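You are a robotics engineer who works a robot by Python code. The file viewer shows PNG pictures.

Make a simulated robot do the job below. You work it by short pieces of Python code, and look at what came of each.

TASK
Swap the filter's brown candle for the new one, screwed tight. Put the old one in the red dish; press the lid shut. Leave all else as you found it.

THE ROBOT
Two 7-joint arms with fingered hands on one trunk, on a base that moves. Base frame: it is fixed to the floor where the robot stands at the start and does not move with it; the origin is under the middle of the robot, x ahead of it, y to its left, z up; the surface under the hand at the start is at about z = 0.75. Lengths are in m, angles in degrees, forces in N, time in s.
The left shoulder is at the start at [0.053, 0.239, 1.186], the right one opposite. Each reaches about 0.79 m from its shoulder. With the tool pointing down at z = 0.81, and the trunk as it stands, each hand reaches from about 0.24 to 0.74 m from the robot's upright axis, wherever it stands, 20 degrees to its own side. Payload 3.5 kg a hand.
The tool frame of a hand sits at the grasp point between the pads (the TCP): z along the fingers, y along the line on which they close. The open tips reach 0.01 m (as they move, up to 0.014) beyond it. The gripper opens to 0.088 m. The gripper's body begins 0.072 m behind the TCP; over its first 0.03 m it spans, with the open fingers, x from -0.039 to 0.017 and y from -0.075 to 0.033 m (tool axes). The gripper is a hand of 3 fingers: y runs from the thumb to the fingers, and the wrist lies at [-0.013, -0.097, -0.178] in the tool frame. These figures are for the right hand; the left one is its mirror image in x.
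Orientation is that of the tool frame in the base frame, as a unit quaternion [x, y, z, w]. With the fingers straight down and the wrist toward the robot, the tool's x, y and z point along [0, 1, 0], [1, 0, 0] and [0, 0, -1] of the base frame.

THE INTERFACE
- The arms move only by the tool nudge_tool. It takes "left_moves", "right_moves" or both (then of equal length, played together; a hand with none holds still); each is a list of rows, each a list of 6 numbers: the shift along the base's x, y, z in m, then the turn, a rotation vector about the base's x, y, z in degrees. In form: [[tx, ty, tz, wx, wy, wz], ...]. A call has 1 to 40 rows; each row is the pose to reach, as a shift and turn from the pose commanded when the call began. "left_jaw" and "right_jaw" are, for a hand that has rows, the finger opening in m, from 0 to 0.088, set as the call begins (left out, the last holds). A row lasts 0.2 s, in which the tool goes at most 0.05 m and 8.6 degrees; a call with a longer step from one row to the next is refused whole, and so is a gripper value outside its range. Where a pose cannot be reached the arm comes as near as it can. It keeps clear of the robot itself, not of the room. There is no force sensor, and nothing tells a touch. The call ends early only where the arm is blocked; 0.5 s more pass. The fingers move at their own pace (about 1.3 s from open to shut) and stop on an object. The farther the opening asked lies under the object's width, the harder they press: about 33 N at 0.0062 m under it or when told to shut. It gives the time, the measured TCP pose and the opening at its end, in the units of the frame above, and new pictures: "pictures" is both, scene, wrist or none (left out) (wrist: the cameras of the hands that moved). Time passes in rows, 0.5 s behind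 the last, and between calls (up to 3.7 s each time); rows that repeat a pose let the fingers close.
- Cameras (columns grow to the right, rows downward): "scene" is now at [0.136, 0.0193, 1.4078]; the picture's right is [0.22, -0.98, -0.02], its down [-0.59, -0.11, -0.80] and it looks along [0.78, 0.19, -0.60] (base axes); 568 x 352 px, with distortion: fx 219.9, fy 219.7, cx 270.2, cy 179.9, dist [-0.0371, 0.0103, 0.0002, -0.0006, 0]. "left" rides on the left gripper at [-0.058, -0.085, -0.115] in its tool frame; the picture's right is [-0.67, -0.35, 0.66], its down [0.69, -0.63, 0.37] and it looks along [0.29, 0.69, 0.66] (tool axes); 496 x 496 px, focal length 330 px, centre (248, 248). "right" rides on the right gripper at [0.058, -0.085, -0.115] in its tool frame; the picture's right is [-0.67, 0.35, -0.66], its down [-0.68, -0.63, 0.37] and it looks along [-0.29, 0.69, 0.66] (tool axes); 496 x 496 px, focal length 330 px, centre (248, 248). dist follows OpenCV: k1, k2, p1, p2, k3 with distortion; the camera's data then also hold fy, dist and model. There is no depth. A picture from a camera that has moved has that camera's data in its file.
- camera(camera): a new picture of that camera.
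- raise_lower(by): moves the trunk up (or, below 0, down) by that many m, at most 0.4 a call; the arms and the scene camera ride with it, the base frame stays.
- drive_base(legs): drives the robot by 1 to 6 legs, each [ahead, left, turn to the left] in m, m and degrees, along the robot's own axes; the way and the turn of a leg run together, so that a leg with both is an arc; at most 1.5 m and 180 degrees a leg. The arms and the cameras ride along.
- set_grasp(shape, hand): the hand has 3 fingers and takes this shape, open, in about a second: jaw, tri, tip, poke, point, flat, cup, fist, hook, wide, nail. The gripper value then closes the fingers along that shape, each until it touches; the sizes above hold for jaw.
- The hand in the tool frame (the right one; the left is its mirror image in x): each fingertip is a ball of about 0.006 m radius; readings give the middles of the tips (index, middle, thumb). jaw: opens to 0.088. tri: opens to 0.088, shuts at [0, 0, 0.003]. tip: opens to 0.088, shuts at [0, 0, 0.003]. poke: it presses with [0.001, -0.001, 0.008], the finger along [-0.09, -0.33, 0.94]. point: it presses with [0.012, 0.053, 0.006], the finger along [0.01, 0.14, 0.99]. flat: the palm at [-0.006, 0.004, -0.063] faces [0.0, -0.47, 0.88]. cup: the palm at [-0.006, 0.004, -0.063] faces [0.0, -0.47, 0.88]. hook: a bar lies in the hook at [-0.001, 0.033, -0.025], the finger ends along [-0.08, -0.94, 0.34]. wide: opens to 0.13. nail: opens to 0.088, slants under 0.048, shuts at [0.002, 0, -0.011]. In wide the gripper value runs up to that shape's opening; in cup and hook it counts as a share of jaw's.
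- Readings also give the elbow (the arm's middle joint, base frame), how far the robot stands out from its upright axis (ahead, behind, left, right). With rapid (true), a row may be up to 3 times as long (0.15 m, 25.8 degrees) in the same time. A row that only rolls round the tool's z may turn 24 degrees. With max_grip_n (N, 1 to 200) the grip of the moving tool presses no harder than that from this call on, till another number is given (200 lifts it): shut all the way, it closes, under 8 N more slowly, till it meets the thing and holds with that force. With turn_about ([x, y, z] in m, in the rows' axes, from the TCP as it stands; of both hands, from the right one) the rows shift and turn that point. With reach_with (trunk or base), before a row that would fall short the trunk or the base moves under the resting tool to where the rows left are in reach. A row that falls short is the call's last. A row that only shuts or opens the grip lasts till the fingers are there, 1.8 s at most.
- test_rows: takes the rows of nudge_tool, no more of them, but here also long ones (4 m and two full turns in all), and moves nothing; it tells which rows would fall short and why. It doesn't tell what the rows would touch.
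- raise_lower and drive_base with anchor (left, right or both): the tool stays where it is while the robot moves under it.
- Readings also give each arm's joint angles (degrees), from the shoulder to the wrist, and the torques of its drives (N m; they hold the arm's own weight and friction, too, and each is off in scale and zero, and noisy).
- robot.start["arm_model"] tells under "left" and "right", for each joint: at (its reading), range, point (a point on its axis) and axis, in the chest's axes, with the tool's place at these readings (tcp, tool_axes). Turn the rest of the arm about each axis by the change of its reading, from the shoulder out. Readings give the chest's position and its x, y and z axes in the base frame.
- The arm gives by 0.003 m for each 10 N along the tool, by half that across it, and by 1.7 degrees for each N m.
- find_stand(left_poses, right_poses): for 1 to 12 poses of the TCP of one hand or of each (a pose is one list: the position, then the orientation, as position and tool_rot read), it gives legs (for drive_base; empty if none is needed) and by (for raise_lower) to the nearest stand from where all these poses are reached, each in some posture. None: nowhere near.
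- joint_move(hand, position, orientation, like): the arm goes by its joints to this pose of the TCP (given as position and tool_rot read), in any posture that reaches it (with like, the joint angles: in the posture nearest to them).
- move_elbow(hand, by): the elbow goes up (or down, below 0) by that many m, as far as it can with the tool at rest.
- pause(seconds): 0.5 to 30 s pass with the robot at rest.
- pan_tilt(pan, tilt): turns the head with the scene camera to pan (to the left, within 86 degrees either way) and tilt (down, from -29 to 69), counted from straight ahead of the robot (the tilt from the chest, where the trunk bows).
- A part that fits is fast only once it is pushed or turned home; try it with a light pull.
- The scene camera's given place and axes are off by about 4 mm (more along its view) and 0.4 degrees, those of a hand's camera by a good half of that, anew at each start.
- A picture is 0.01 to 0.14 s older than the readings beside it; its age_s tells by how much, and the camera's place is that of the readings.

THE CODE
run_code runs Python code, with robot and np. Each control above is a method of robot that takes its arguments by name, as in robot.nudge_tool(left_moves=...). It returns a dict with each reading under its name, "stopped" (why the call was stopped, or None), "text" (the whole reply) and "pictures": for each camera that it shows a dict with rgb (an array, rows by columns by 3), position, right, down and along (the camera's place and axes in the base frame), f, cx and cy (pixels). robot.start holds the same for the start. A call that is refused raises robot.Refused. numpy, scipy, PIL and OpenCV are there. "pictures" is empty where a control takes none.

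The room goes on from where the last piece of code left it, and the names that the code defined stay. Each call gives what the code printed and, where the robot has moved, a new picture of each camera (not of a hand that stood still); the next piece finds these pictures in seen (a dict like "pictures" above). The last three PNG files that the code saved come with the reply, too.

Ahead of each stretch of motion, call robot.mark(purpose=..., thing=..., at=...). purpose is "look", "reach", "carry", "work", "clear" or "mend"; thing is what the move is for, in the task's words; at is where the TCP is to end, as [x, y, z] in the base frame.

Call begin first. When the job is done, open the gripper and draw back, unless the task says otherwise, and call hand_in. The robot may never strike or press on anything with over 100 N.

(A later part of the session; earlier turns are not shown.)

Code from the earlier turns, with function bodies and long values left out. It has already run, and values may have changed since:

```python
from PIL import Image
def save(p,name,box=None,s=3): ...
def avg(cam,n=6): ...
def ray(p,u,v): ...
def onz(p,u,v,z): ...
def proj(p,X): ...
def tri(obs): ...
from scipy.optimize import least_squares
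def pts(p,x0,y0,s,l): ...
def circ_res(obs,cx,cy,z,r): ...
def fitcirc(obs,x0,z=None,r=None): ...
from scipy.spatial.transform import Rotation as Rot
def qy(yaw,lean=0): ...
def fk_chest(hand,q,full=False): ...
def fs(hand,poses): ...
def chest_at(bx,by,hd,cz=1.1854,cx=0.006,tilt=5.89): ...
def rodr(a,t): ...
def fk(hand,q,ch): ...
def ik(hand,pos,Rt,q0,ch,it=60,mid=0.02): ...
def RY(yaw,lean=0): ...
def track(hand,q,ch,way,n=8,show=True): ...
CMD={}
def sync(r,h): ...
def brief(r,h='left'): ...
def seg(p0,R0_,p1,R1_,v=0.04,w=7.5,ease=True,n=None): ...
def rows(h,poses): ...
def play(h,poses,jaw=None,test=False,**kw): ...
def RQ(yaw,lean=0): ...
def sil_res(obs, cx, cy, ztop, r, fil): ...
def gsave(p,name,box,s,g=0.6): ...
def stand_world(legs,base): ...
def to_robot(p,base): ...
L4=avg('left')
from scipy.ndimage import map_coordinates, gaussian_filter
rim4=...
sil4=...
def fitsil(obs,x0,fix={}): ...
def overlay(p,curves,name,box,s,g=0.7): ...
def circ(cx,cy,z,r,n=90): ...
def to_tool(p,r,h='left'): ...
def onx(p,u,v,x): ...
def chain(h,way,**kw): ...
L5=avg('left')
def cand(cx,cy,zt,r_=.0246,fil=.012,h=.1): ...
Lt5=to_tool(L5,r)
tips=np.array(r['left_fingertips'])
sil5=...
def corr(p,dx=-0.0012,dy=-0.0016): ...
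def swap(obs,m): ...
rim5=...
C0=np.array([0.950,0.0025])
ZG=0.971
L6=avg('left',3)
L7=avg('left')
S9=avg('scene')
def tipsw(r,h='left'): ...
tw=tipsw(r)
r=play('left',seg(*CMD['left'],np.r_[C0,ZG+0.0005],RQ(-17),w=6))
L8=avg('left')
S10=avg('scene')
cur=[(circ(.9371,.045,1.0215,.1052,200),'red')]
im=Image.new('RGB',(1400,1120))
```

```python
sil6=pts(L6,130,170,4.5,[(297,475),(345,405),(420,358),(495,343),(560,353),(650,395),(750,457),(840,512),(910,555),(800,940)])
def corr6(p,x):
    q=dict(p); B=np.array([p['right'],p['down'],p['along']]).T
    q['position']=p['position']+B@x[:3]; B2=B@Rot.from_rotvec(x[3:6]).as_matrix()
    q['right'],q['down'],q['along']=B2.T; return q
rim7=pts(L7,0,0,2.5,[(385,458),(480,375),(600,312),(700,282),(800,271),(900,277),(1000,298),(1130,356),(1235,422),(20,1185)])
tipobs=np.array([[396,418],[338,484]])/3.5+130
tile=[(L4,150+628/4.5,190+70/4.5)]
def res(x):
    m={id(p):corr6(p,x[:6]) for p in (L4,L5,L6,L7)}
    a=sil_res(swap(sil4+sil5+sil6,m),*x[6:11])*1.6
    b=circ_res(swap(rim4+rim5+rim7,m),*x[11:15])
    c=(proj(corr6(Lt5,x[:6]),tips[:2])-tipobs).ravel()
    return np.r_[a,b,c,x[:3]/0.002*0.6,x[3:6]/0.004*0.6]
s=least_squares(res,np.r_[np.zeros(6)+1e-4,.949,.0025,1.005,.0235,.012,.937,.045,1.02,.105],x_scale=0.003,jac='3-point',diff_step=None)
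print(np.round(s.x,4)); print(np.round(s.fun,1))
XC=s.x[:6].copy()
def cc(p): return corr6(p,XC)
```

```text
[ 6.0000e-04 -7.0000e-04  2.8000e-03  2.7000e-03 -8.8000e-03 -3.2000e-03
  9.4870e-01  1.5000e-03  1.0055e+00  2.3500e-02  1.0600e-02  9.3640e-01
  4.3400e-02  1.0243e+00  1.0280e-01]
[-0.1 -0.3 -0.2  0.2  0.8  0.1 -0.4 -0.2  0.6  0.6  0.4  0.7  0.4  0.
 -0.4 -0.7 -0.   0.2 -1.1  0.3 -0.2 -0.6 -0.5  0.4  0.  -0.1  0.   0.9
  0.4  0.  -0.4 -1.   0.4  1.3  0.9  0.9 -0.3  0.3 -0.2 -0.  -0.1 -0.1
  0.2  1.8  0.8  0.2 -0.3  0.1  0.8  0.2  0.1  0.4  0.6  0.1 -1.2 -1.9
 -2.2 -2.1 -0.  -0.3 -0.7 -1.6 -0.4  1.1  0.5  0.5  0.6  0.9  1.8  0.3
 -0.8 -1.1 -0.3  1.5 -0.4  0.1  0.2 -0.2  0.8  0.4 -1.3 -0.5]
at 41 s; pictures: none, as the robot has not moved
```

```python
def unwrap(p,cx,cy,R,z0,z1,a0=-270,a1=90,n=720,m=300):
    a=np.radians(np.linspace(a0,a1,n)); z=np.linspace(z1,z0,m); A,Z=np.meshgrid(a,z)
    X=np.stack([cx+R*np.cos(A),cy+R*np.sin(A),Z],-1).reshape(-1,3)
    N=np.stack([np.cos(A),np.sin(A),0*Z],-1).reshape(-1,3)
    V=p['position']-X; vis=(N*V).sum(1)/np.linalg.norm(V,axis=1)>0.1
    q=proj(p,X)-0.5
    im=np.stack([map_coordinates(p['rgb'][...,c].astype(float),[q[:,1],q[:,0]],order=1) for c in range(3)],-1)
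    im[~vis]=0
    return im.reshape(m,n,3)
def show_unwrap(ps,name,cx=.9487,cy=.0015,R=.0235,z0=.905,z1=.997,gain=2.4,**kw):
    im=np.vstack([unwrap(cc(p),cx,cy,R,z0,z1,**kw) for p in ps])
    Image.fromarray(np.clip((im-15)*gain,0,255).astype(np.uint8)).resize((im.shape[1]*2,int(im.shape[0]*1.3))).save(name)
show_unwrap([L4,L7,L8],'a.png')
```

```text
at 41 s; pictures: a.png
```

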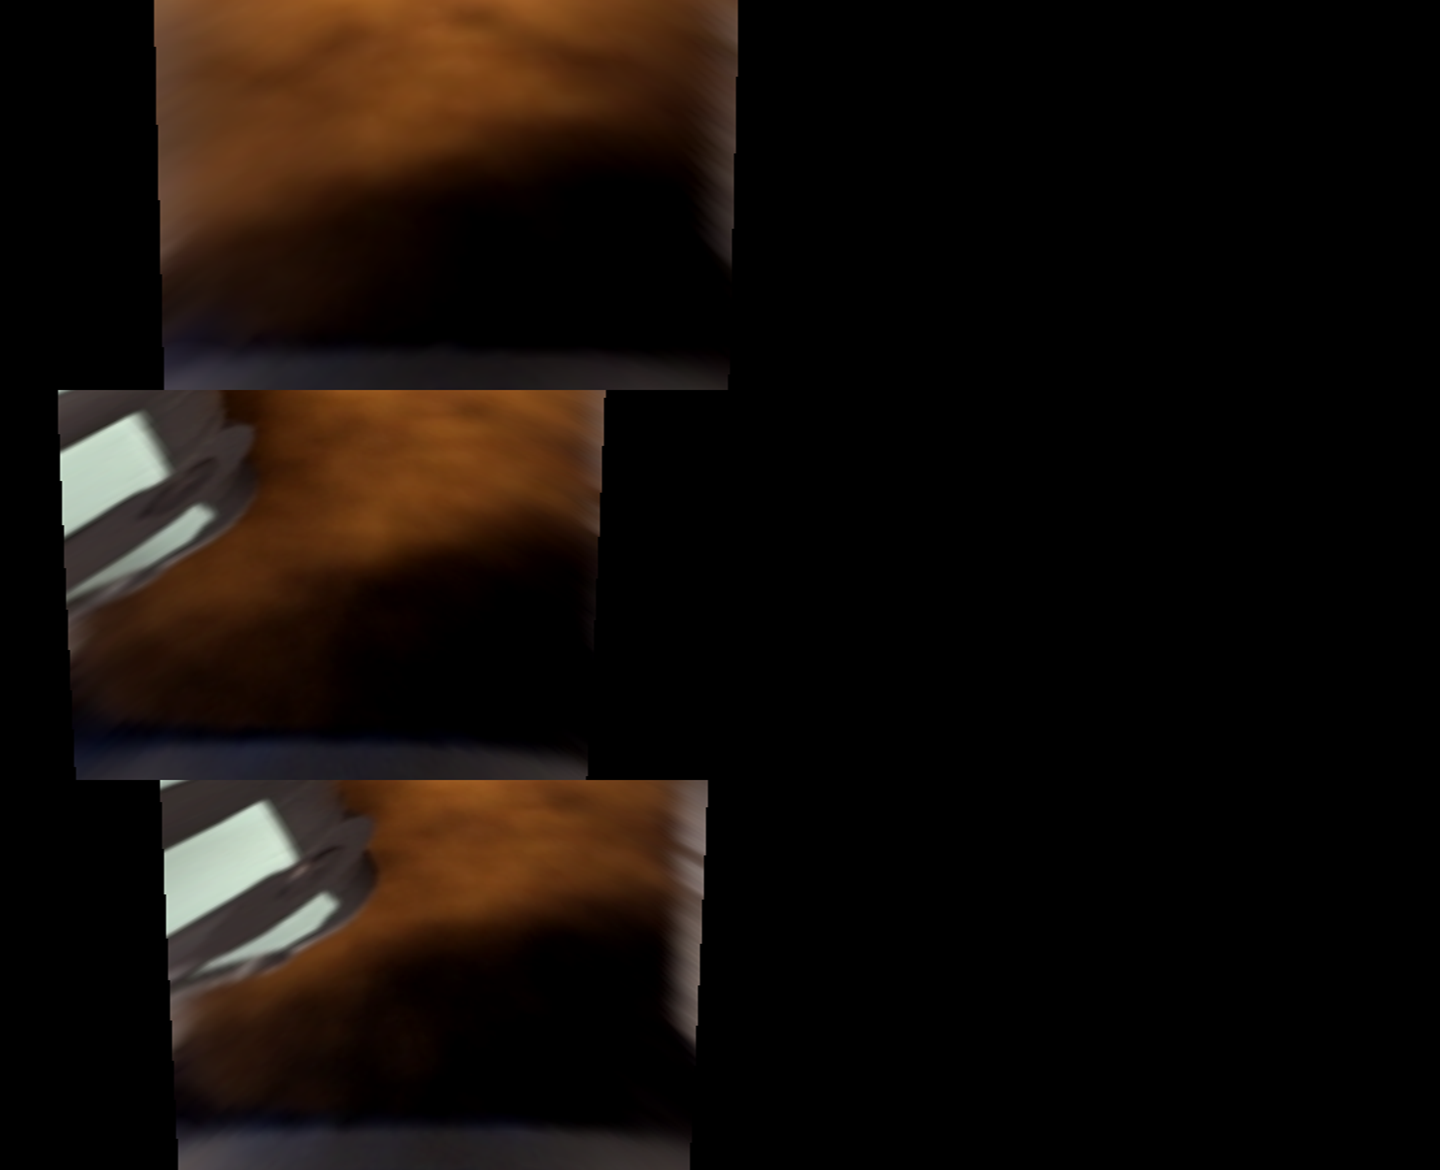

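```python
C0=np.array([0.9492,0.0022])
robot.mark(purpose="work", thing="unscrew the brown candle", at=[0.949,0.002,ZG+0.002])
r=play('left',seg(*CMD['left'],np.r_[C0,ZG+0.002],RQ(58),w=9.5)); brief(r); print(r['left_fingertips'])
L9=avg('left'); S11=avg('scene'); r9=r
cur=[(circ(.9364,.0434,1.0243,.1028,200),'red'),(cand(.9487,.0015,1.0055,.0235,.0106,.093),'lime')]
overlay(cc(L9),cur,'a.png',(0,0,496,496),2.5)
def pair(ps,name,box=(160,90,260,250),s=5):
    w,h=(box[2]-box[0])*s,(box[3]-box[1])*s
    im=Image.new('RGB',(w*len(ps),h))
    for i,s_ in enumerate(ps): im.paste(Image.fromarray((255*(s_['rgb']/255.)**.75).astype(np.uint8)).crop(box).resize((w,h),Image.LANCZOS),(w*i,0))
    im.save(name)
pair([S9,S10,S11],'b.png')
```

```text
t 43.1 stopped None pos [0.9507, 0.0019, 0.9726] ypr [57.8 -0.2 -0.3] open 0.0333 
  q [25.6, 55.8, 78.2, 58.8, -2.1, -112.5, 83.6] elbow [0.6147, -0.0826, 1.0542] 
  tq [2.5, 10.32, -1.73, 7.51, -0.99, -1.13, -0.2] base [0.1022, -0.0657, -76.5] chest [0.1045, -0.0685, 1.1849]
[[-0.0042, 0.026, 0.0031], [0.0098, 0.026, 0.0028], [-0.001, -0.0261, 0.0019]]
at 43 s; pictures: scene, left, a.png, b.png
```

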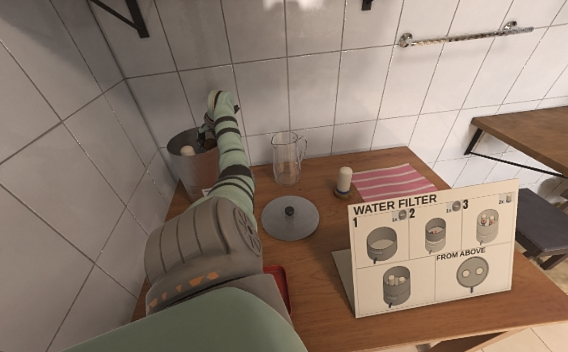

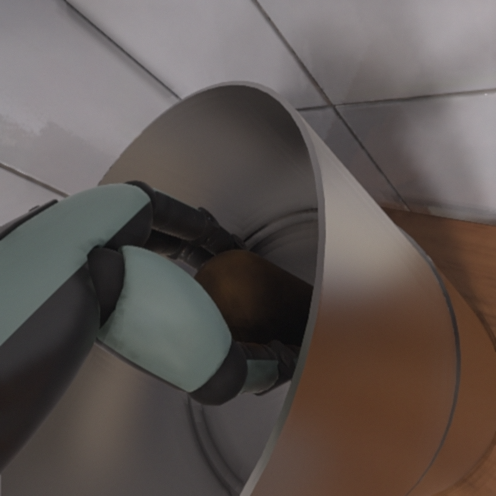

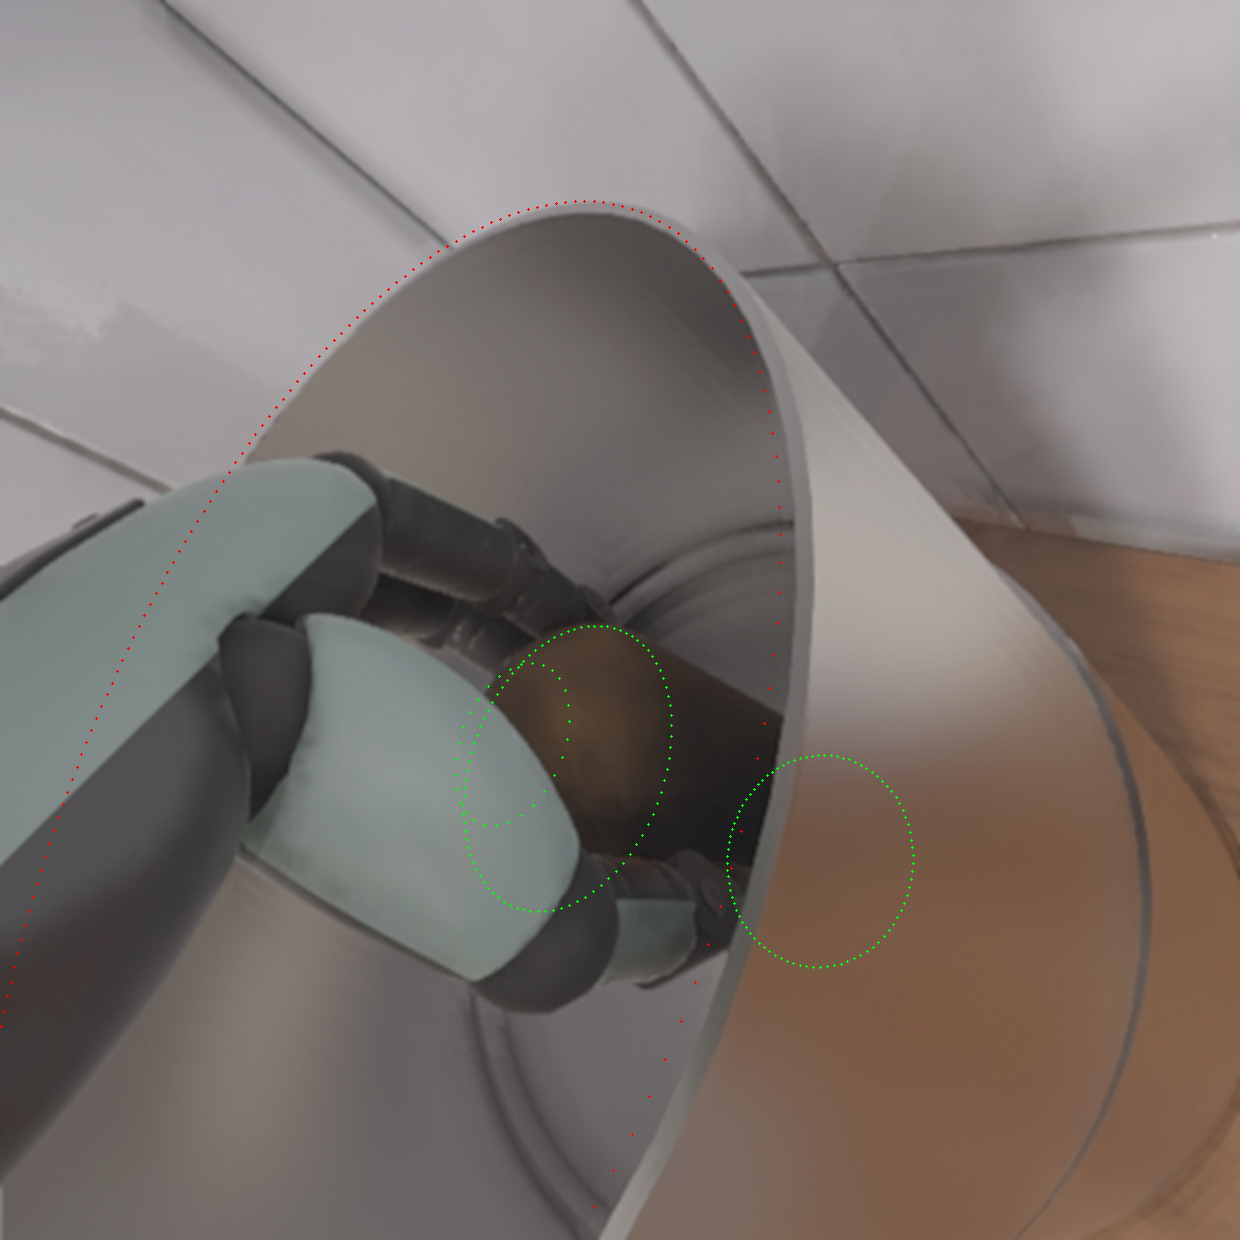

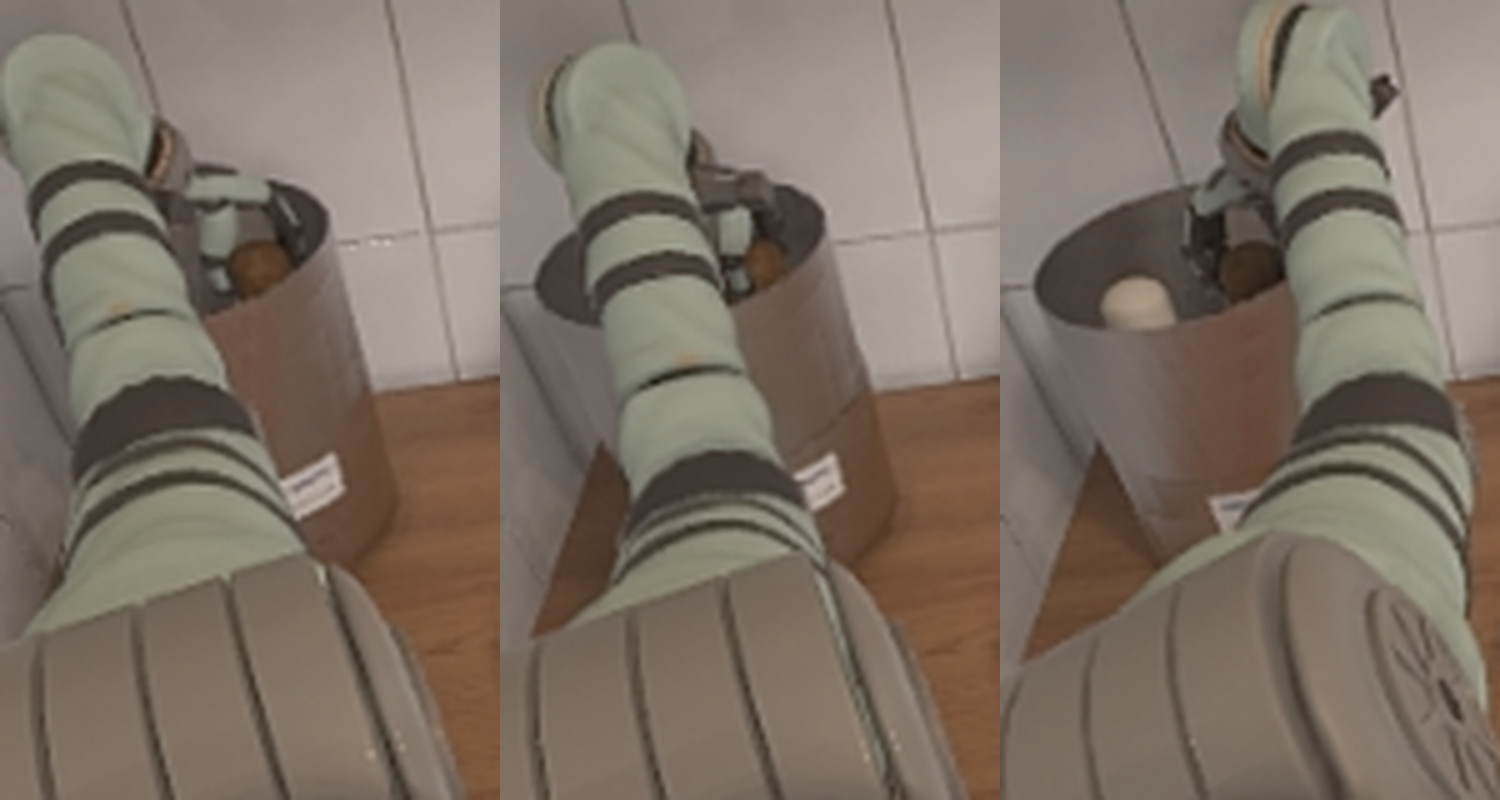

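```python
def regrip(yaw,z,w=13,op=0.064,**kw):
    ps=[CMD['left']]+seg(*CMD['left'],np.r_[C0,z],RQ(yaw),w=w)
    r=play('left',ps,jaw=op)
    p=avg('left',3)
    return r,p
robot.mark(purpose="work", thing="unscrew the brown candle", at=[0.949,0.002,ZG+0.002])
r,L10=regrip(-45,ZG+0.002); brief(r)
cur=[(circ(.9364,.0434,1.0243,.1028,200),'red'),(cand(.9487,.0015,1.0055,.0235,.0106,.093),'lime')]
overlay(cc(L10),cur,'a.png',(0,0,496,496),2.5)
show_unwrap([L7,L10],'b.png')
```

```text
t 46.8 stopped None pos [0.9486, 0.0023, 0.9726] ypr [-45.1   0.3  -0.1] open 0.0634 
  q [3.5, 63.9, 92.9, 47.7, 66.3, -109.9, -17.2] elbow [0.6209, 0.016, 1.0787] 
  tq [0.34, 11.36, -0.16, 7.08, 0.1, 0.19, -0.08] base [0.1022, -0.0657, -76.5] chest [0.104, -0.0685, 1.1853]
at 47 s; pictures: scene, left, a.png, b.png
```

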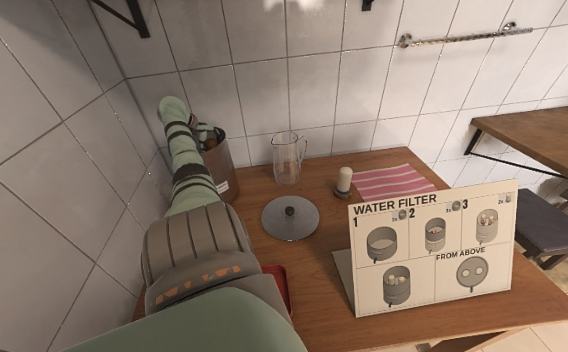

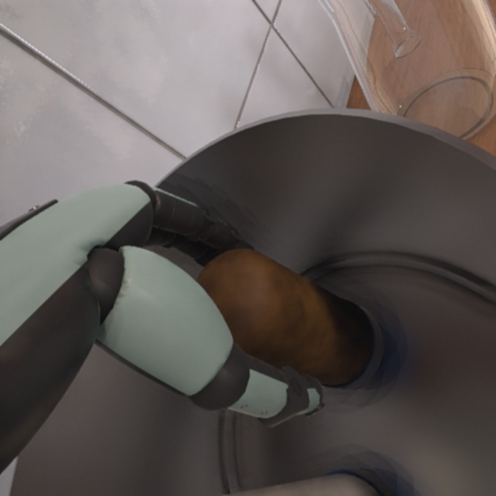

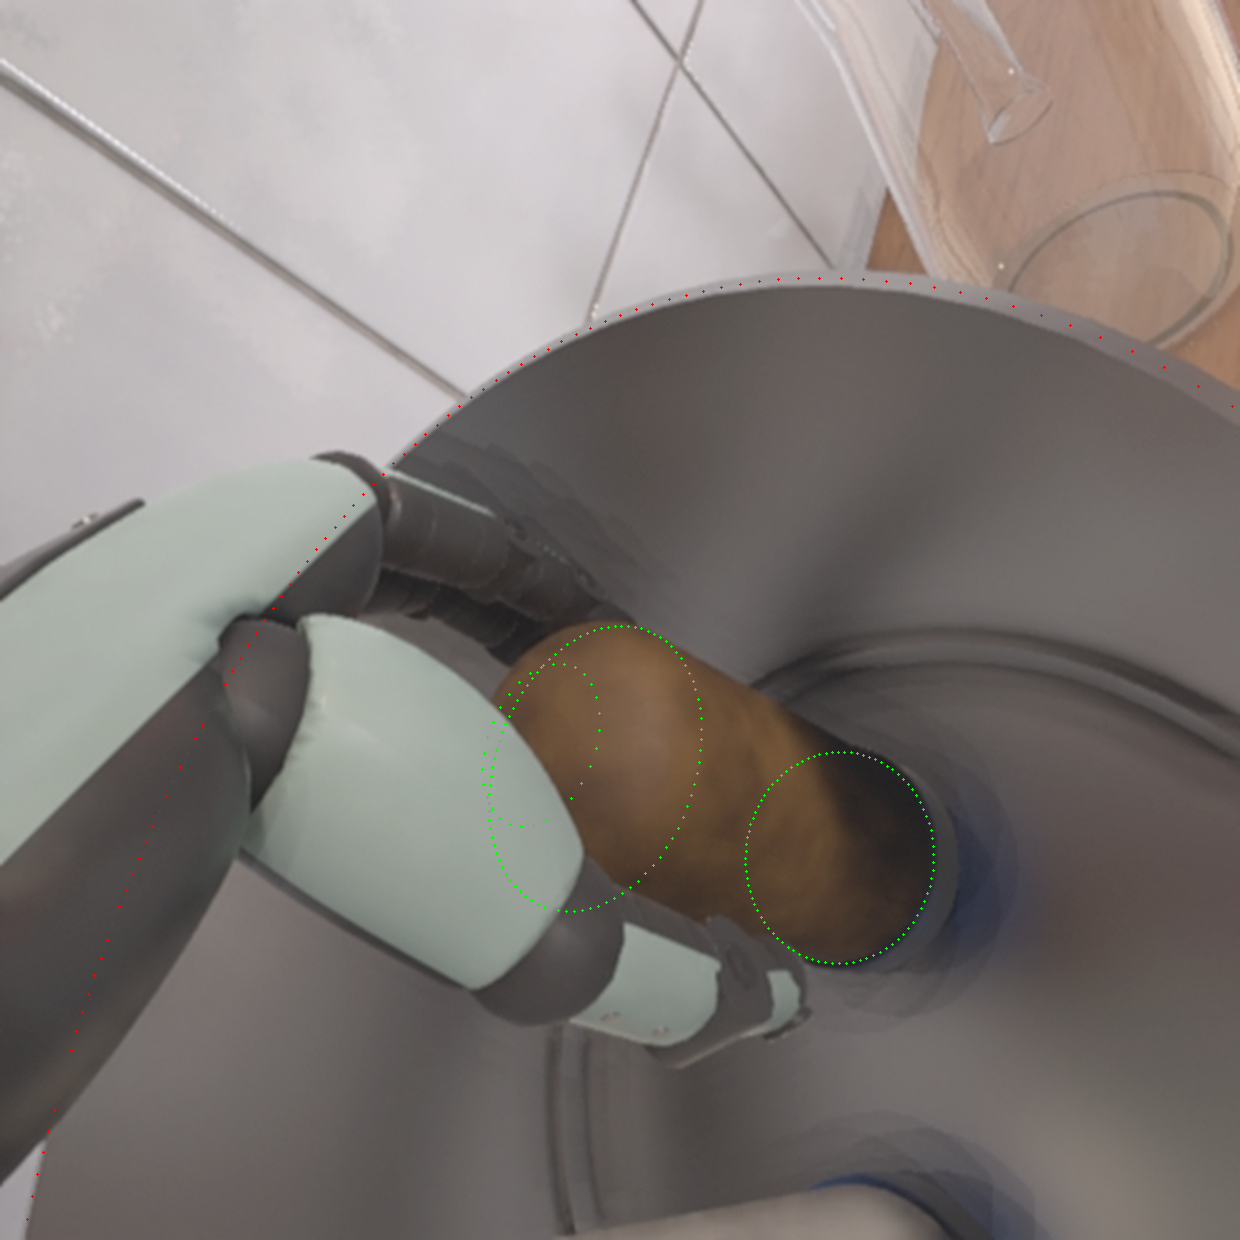

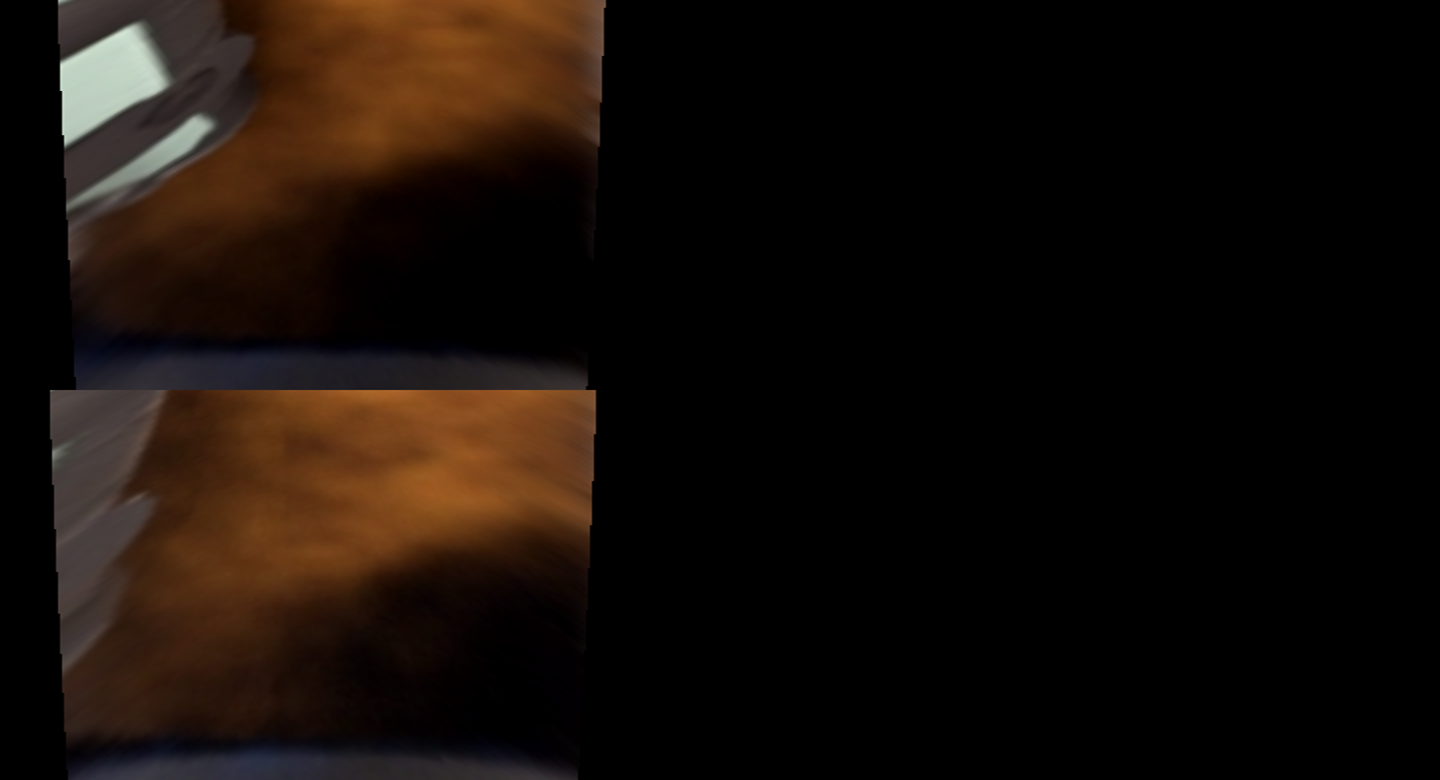

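```python
def stroke(yaw,z,w=11,**kw):
    ps=[CMD['left']]+seg(*CMD['left'],np.r_[C0,z],RQ(yaw),w=w)
    return play('left',ps,jaw=0.0,**kw)
C0=np.array([0.9490,0.0024])
robot.mark(purpose="work", thing="unscrew the brown candle", at=[0.949,0.002,ZG+0.003])
r=stroke(58,ZG+0.003); brief(r); print(r['left_fingertips'])
L11=avg('left',3)
r,L12=regrip(-45,ZG+0.003); brief(r)
overlay(cc(L11),cur,'a.png',(0,0,496,496),2)
overlay(cc(L12),cur,'b.png',(0,0,496,496),2.5)
```

```text
t 50.8 stopped None pos [0.949, 0.0024, 0.9744] ypr [58.  -0.1  0.1] open 0.0325 
  q [25.4, 56.0, 77.9, 58.7, -1.4, -113.5, 84.2] elbow [0.618, -0.0812, 1.0518] 
  tq [3.53, 10.05, -2.19, 6.52, -0.23, -0.4, -0.14] base [0.1022, -0.0657, -76.5] chest [0.104, -0.0693, 1.1862]
[[-0.0062, 0.0252, 0.0022], [0.01, 0.0255, 0.003], [-0.0019, -0.0264, 0.0018]]
t 54.4 stopped None pos [0.9482, 0.0034, 0.9744] ypr [-45.1   0.1   0. ] open 0.0655 
  q [3.3, 63.9, 92.8, 48.0, 66.5, -110.2, -16.9] elbow [0.6201, 0.0174, 1.0773] 
  tq [0.13, 11.21, -0.43, 7.28, 0.06, 0.06, -0.08] base [0.1022, -0.0657, -76.5] chest [0.1026, -0.0693, 1.1856]
at 54 s; pictures: scene, a.png, b.png
```

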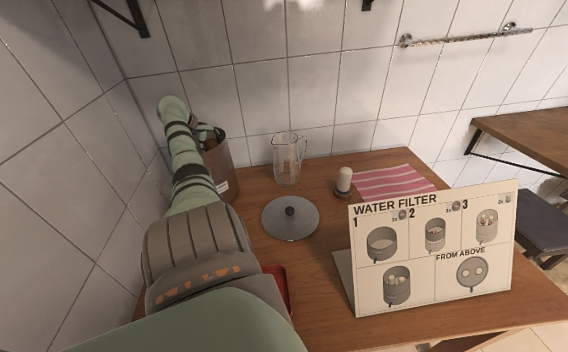

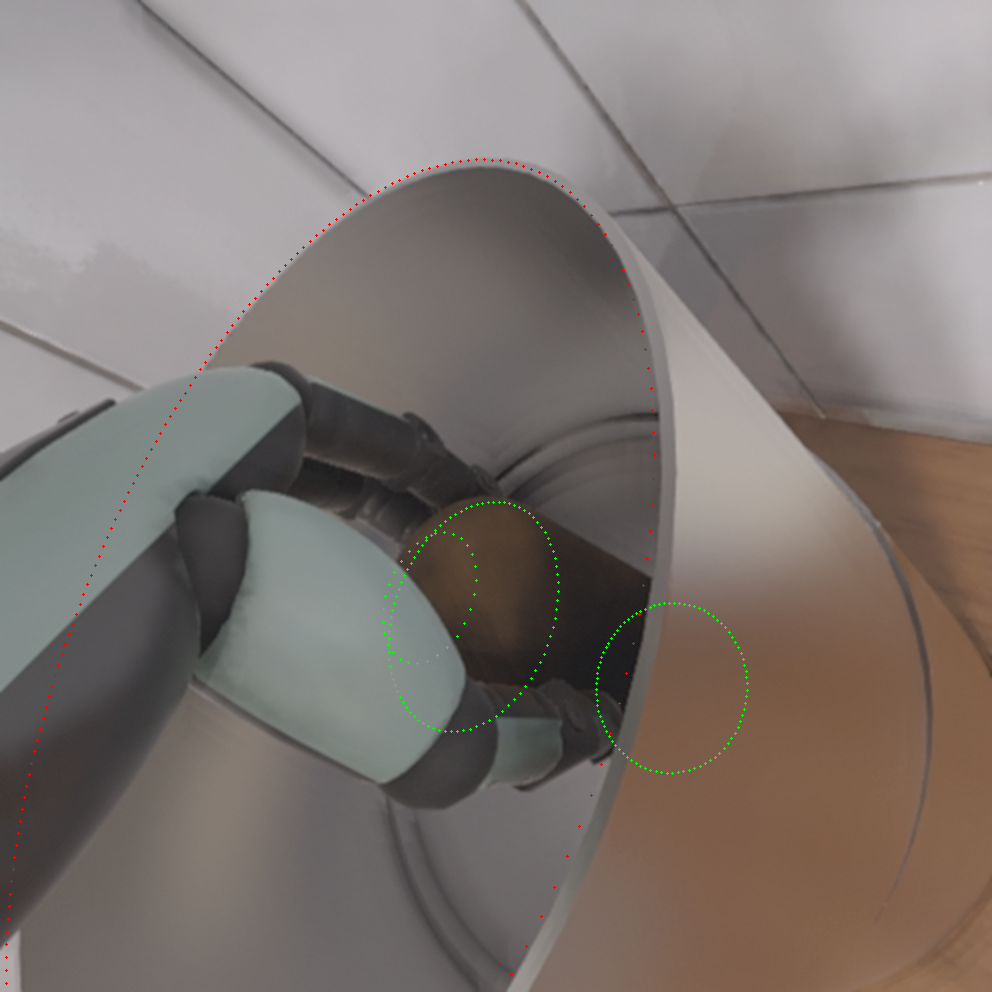

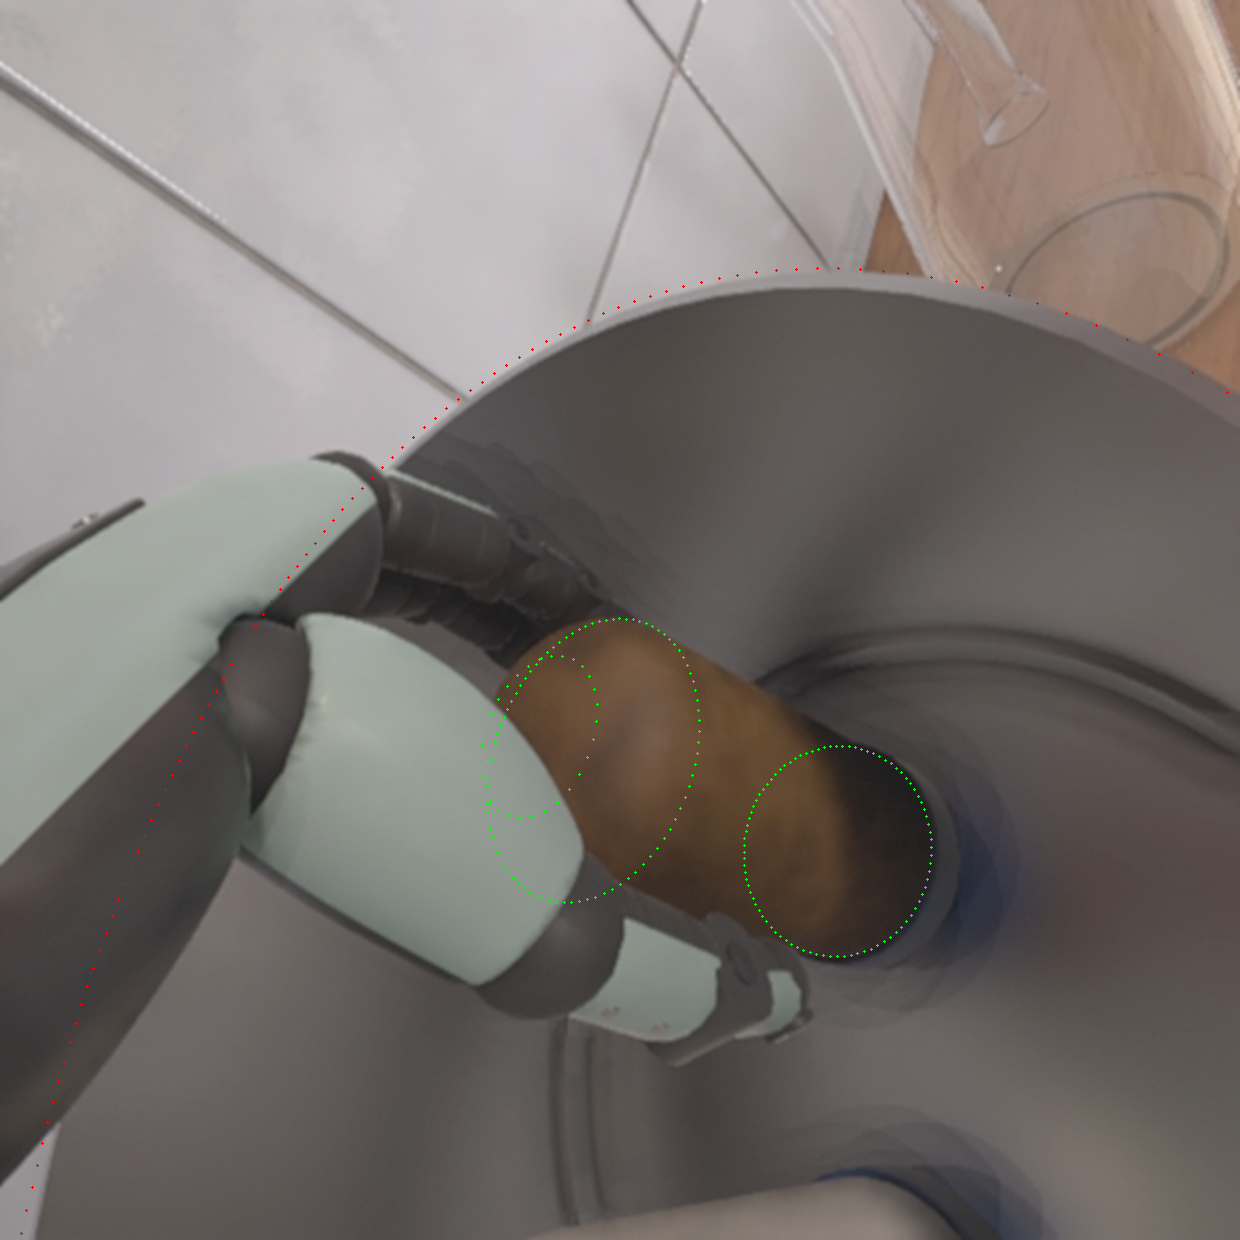

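```python
robot.mark(purpose="work", thing="unscrew the brown candle", at=[0.949,0.002,ZG+0.008])
ps=[CMD['left']]+seg(*CMD['left'],np.r_[C0,ZG+0.004],RQ(58),w=11)+[(np.r_[C0,ZG+0.008],RQ(58))]
r=play('left',ps,jaw=0.0); brief(r); print(r['left_fingertips'])
L13=avg('left'); S12=avg('scene')
overlay(cc(L13),cur,'a.png',(0,0,496,496),2)
pair([S11,S12],'b.png',s=6)
```

```text
t 58.6 stopped None pos [0.9489, 0.0033, 0.9761] ypr [58.1  0.   0. ] open 0.0325 
  q [25.4, 55.9, 77.8, 59.3, -1.2, -114.0, 84.3] elbow [0.613, -0.0794, 1.0527] 
  tq [3.95, 13.54, -3.44, 10.68, -0.59, 0.09, -0.04] base [0.1022, -0.0657, -76.5] chest [0.104, -0.0683, 1.1856]
[[-0.0048, 0.0249, 0.0031], [0.0096, 0.0253, 0.0036], [-0.0011, -0.0273, 0.0016]]
at 59 s; pictures: scene, left, a.png, b.png
```

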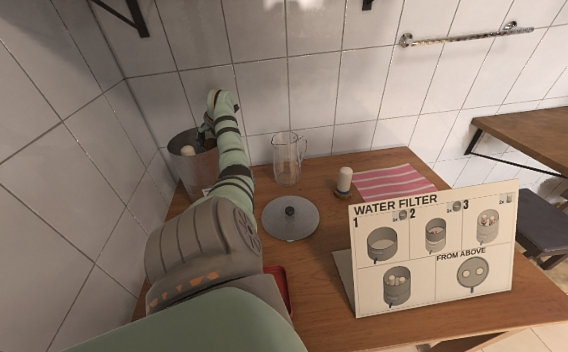

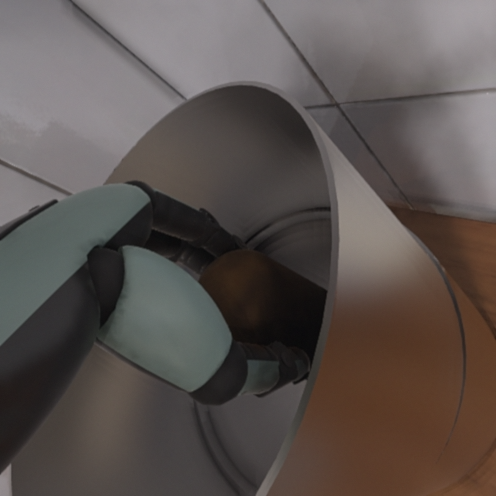

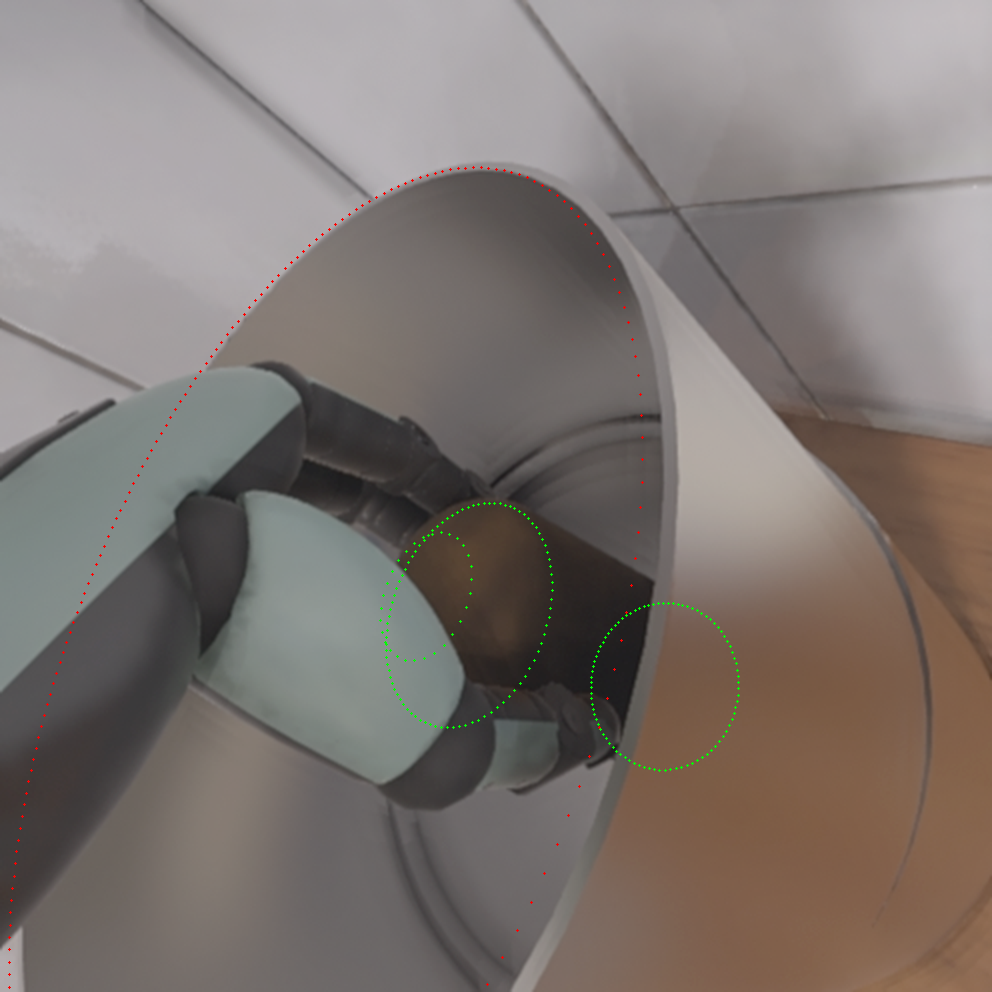

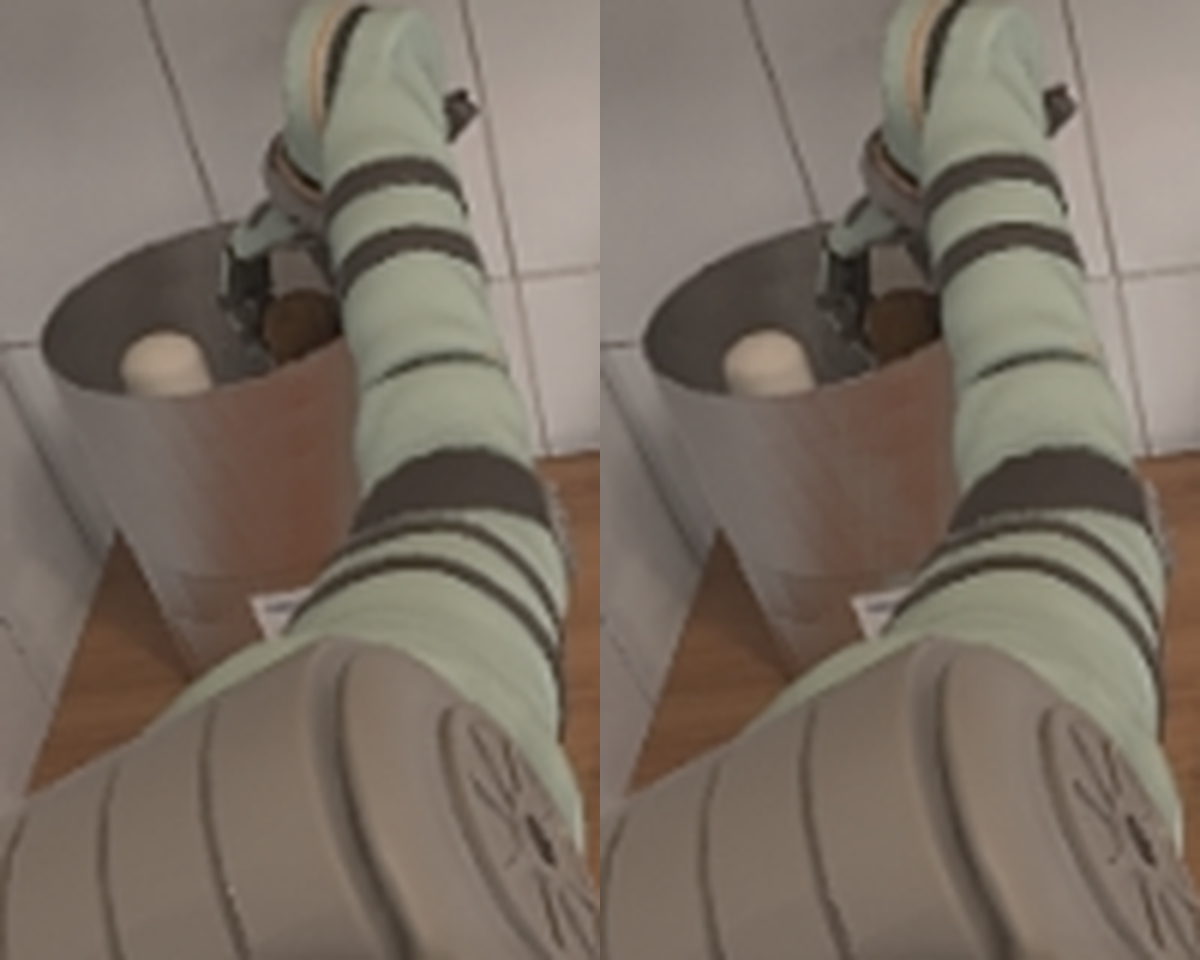

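```python
robot.mark(purpose="work", thing="unscrew the brown candle", at=[0.949,0.002,ZG+0.008])
r,L14=regrip(-45,ZG+0.003)
ps=[CMD['left']]+seg(*CMD['left'],np.r_[C0,ZG+0.004],RQ(58),w=11)+[(np.r_[C0,ZG+0.008],RQ(58))]
r=play('left',ps,jaw=0.0); brief(r); print(r['left_fingertips'])
L15=avg('left')
overlay(cc(L14),cur,'a.png',(0,0,496,496),2)
overlay(cc(L15),cur,'b.png',(0,0,496,496),2)
```

```text
t 67.0 stopped None pos [0.9498, 0.0027, 0.9764] ypr [58.   0.1  0.2] open 0.033 
  q [25.4, 56.2, 77.8, 59.2, -0.6, -114.4, 84.2] elbow [0.6172, -0.0839, 1.0516] 
  tq [3.35, 12.82, -2.57, 10.15, -0.83, -0.42, -0.14] base [0.1022, -0.0657, -76.5] chest [0.1053, -0.068, 1.1841]
[[-0.0031, 0.0266, 0.0031], [0.0099, 0.0247, 0.0033], [-0.0001, -0.0279, 0.0012]]
at 67 s; pictures: scene, a.png, b.png
```

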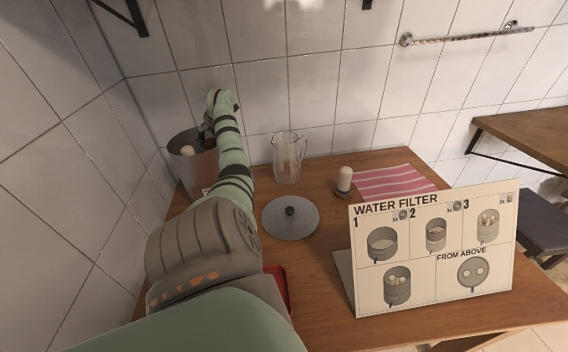

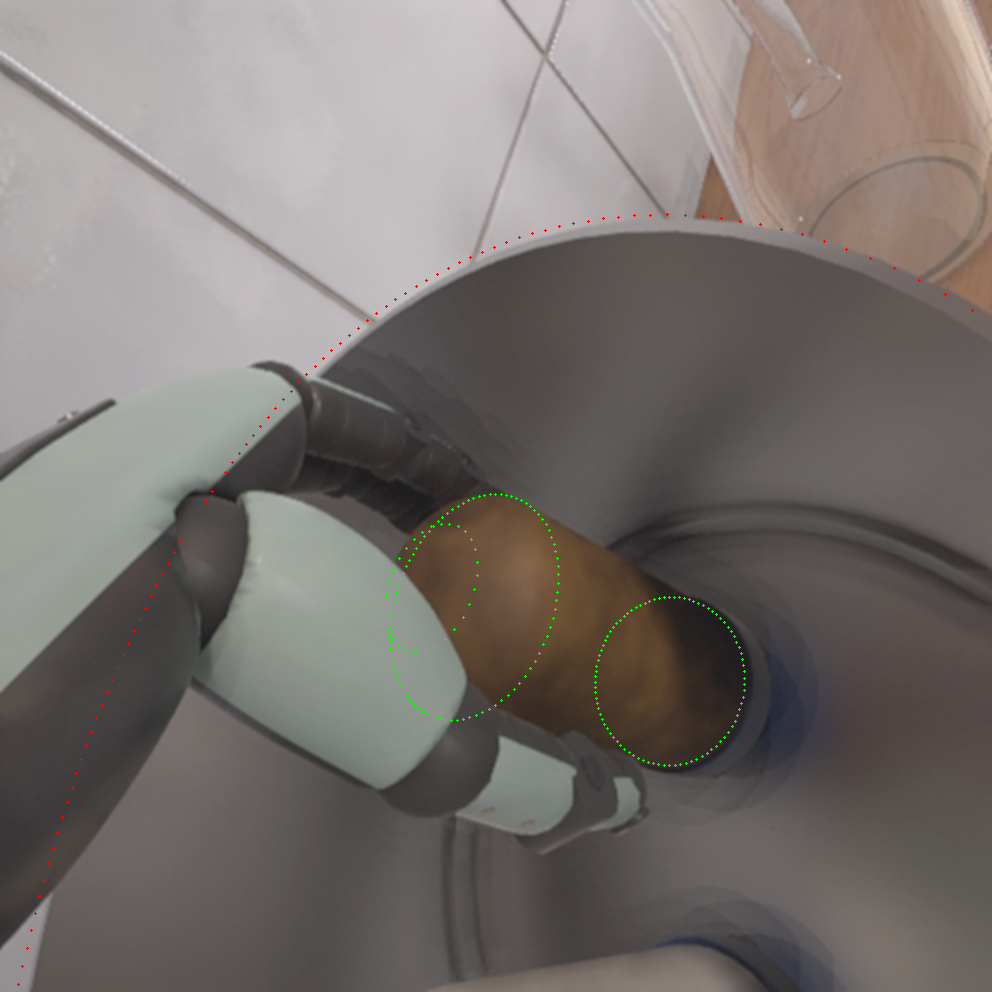

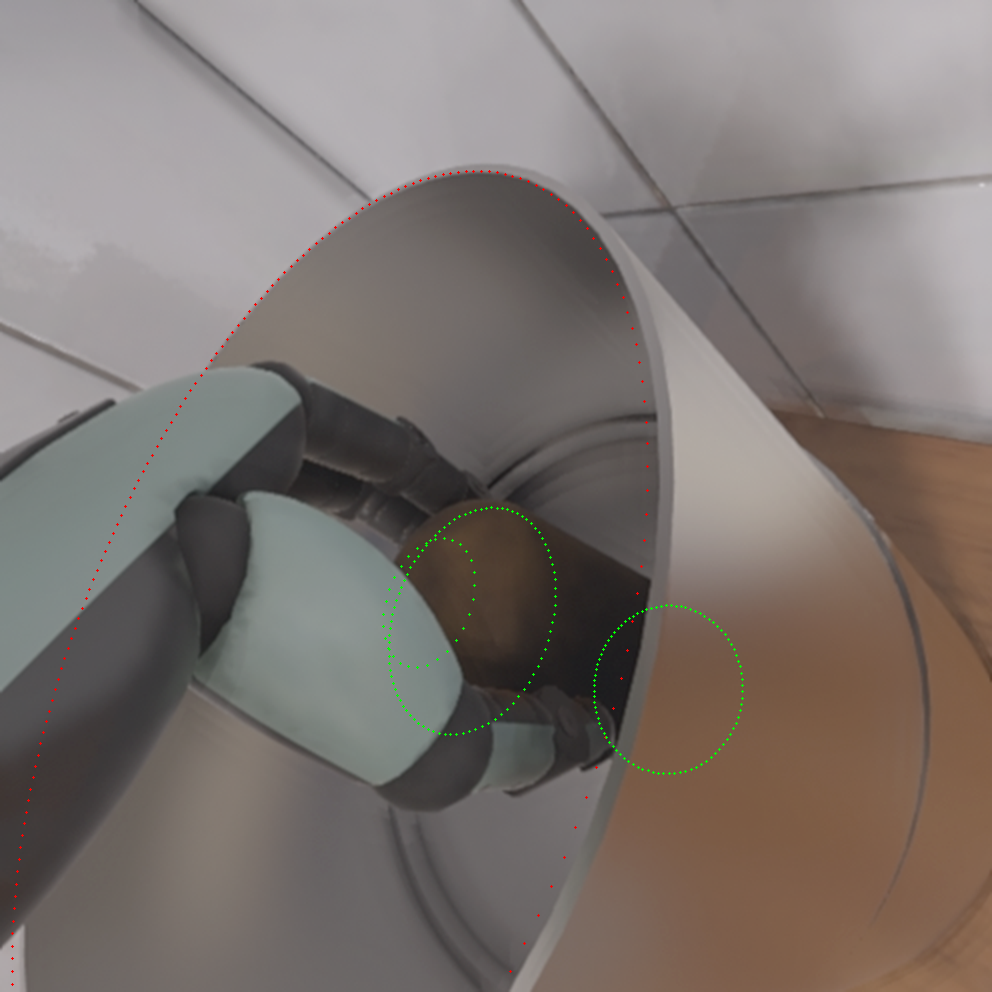

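```python
def hp(p,**kw):
    im=unwrap(cc(p),.9487,.0015,.0235,.935,1.0,a0=-260,a1=-80,n=360,m=160,**kw)
    g=np.log(im[...,0]+5); ok=(im[...,0]>im[...,2]*1.6)&(im[...,0]>25)
    lo=gaussian_filter(g*ok,14)/(gaussian_filter(ok*1.,14)+1e-6)
    return gaussian_filter((g-lo)*ok,1.5),ok
H=[hp(p) for p in (L6,L10,L12,L14)]
Image.fromarray(np.clip(128+np.vstack([h for h,o in H])*900,0,255).astype(np.uint8)).resize((1080,1280)).save('a.png')
pair([L6,L10,L12,L14],'b.png',box=(190,235,390,395),s=2)
im=Image.new('RGB',(1400,1120))
for i,p in enumerate((L6,L10,L12,L14)):
    im.paste(Image.fromarray(np.clip((p['rgb'].astype(float)-15)*2.3,0,255).astype(np.uint8)).crop((190,235,390,395)).resize((700,560),Image.LANCZOS),(700*(i%2),560*(i//2)))
im.save('b.png')
```

```text
at 67 s; pictures: a.png, b.png
```

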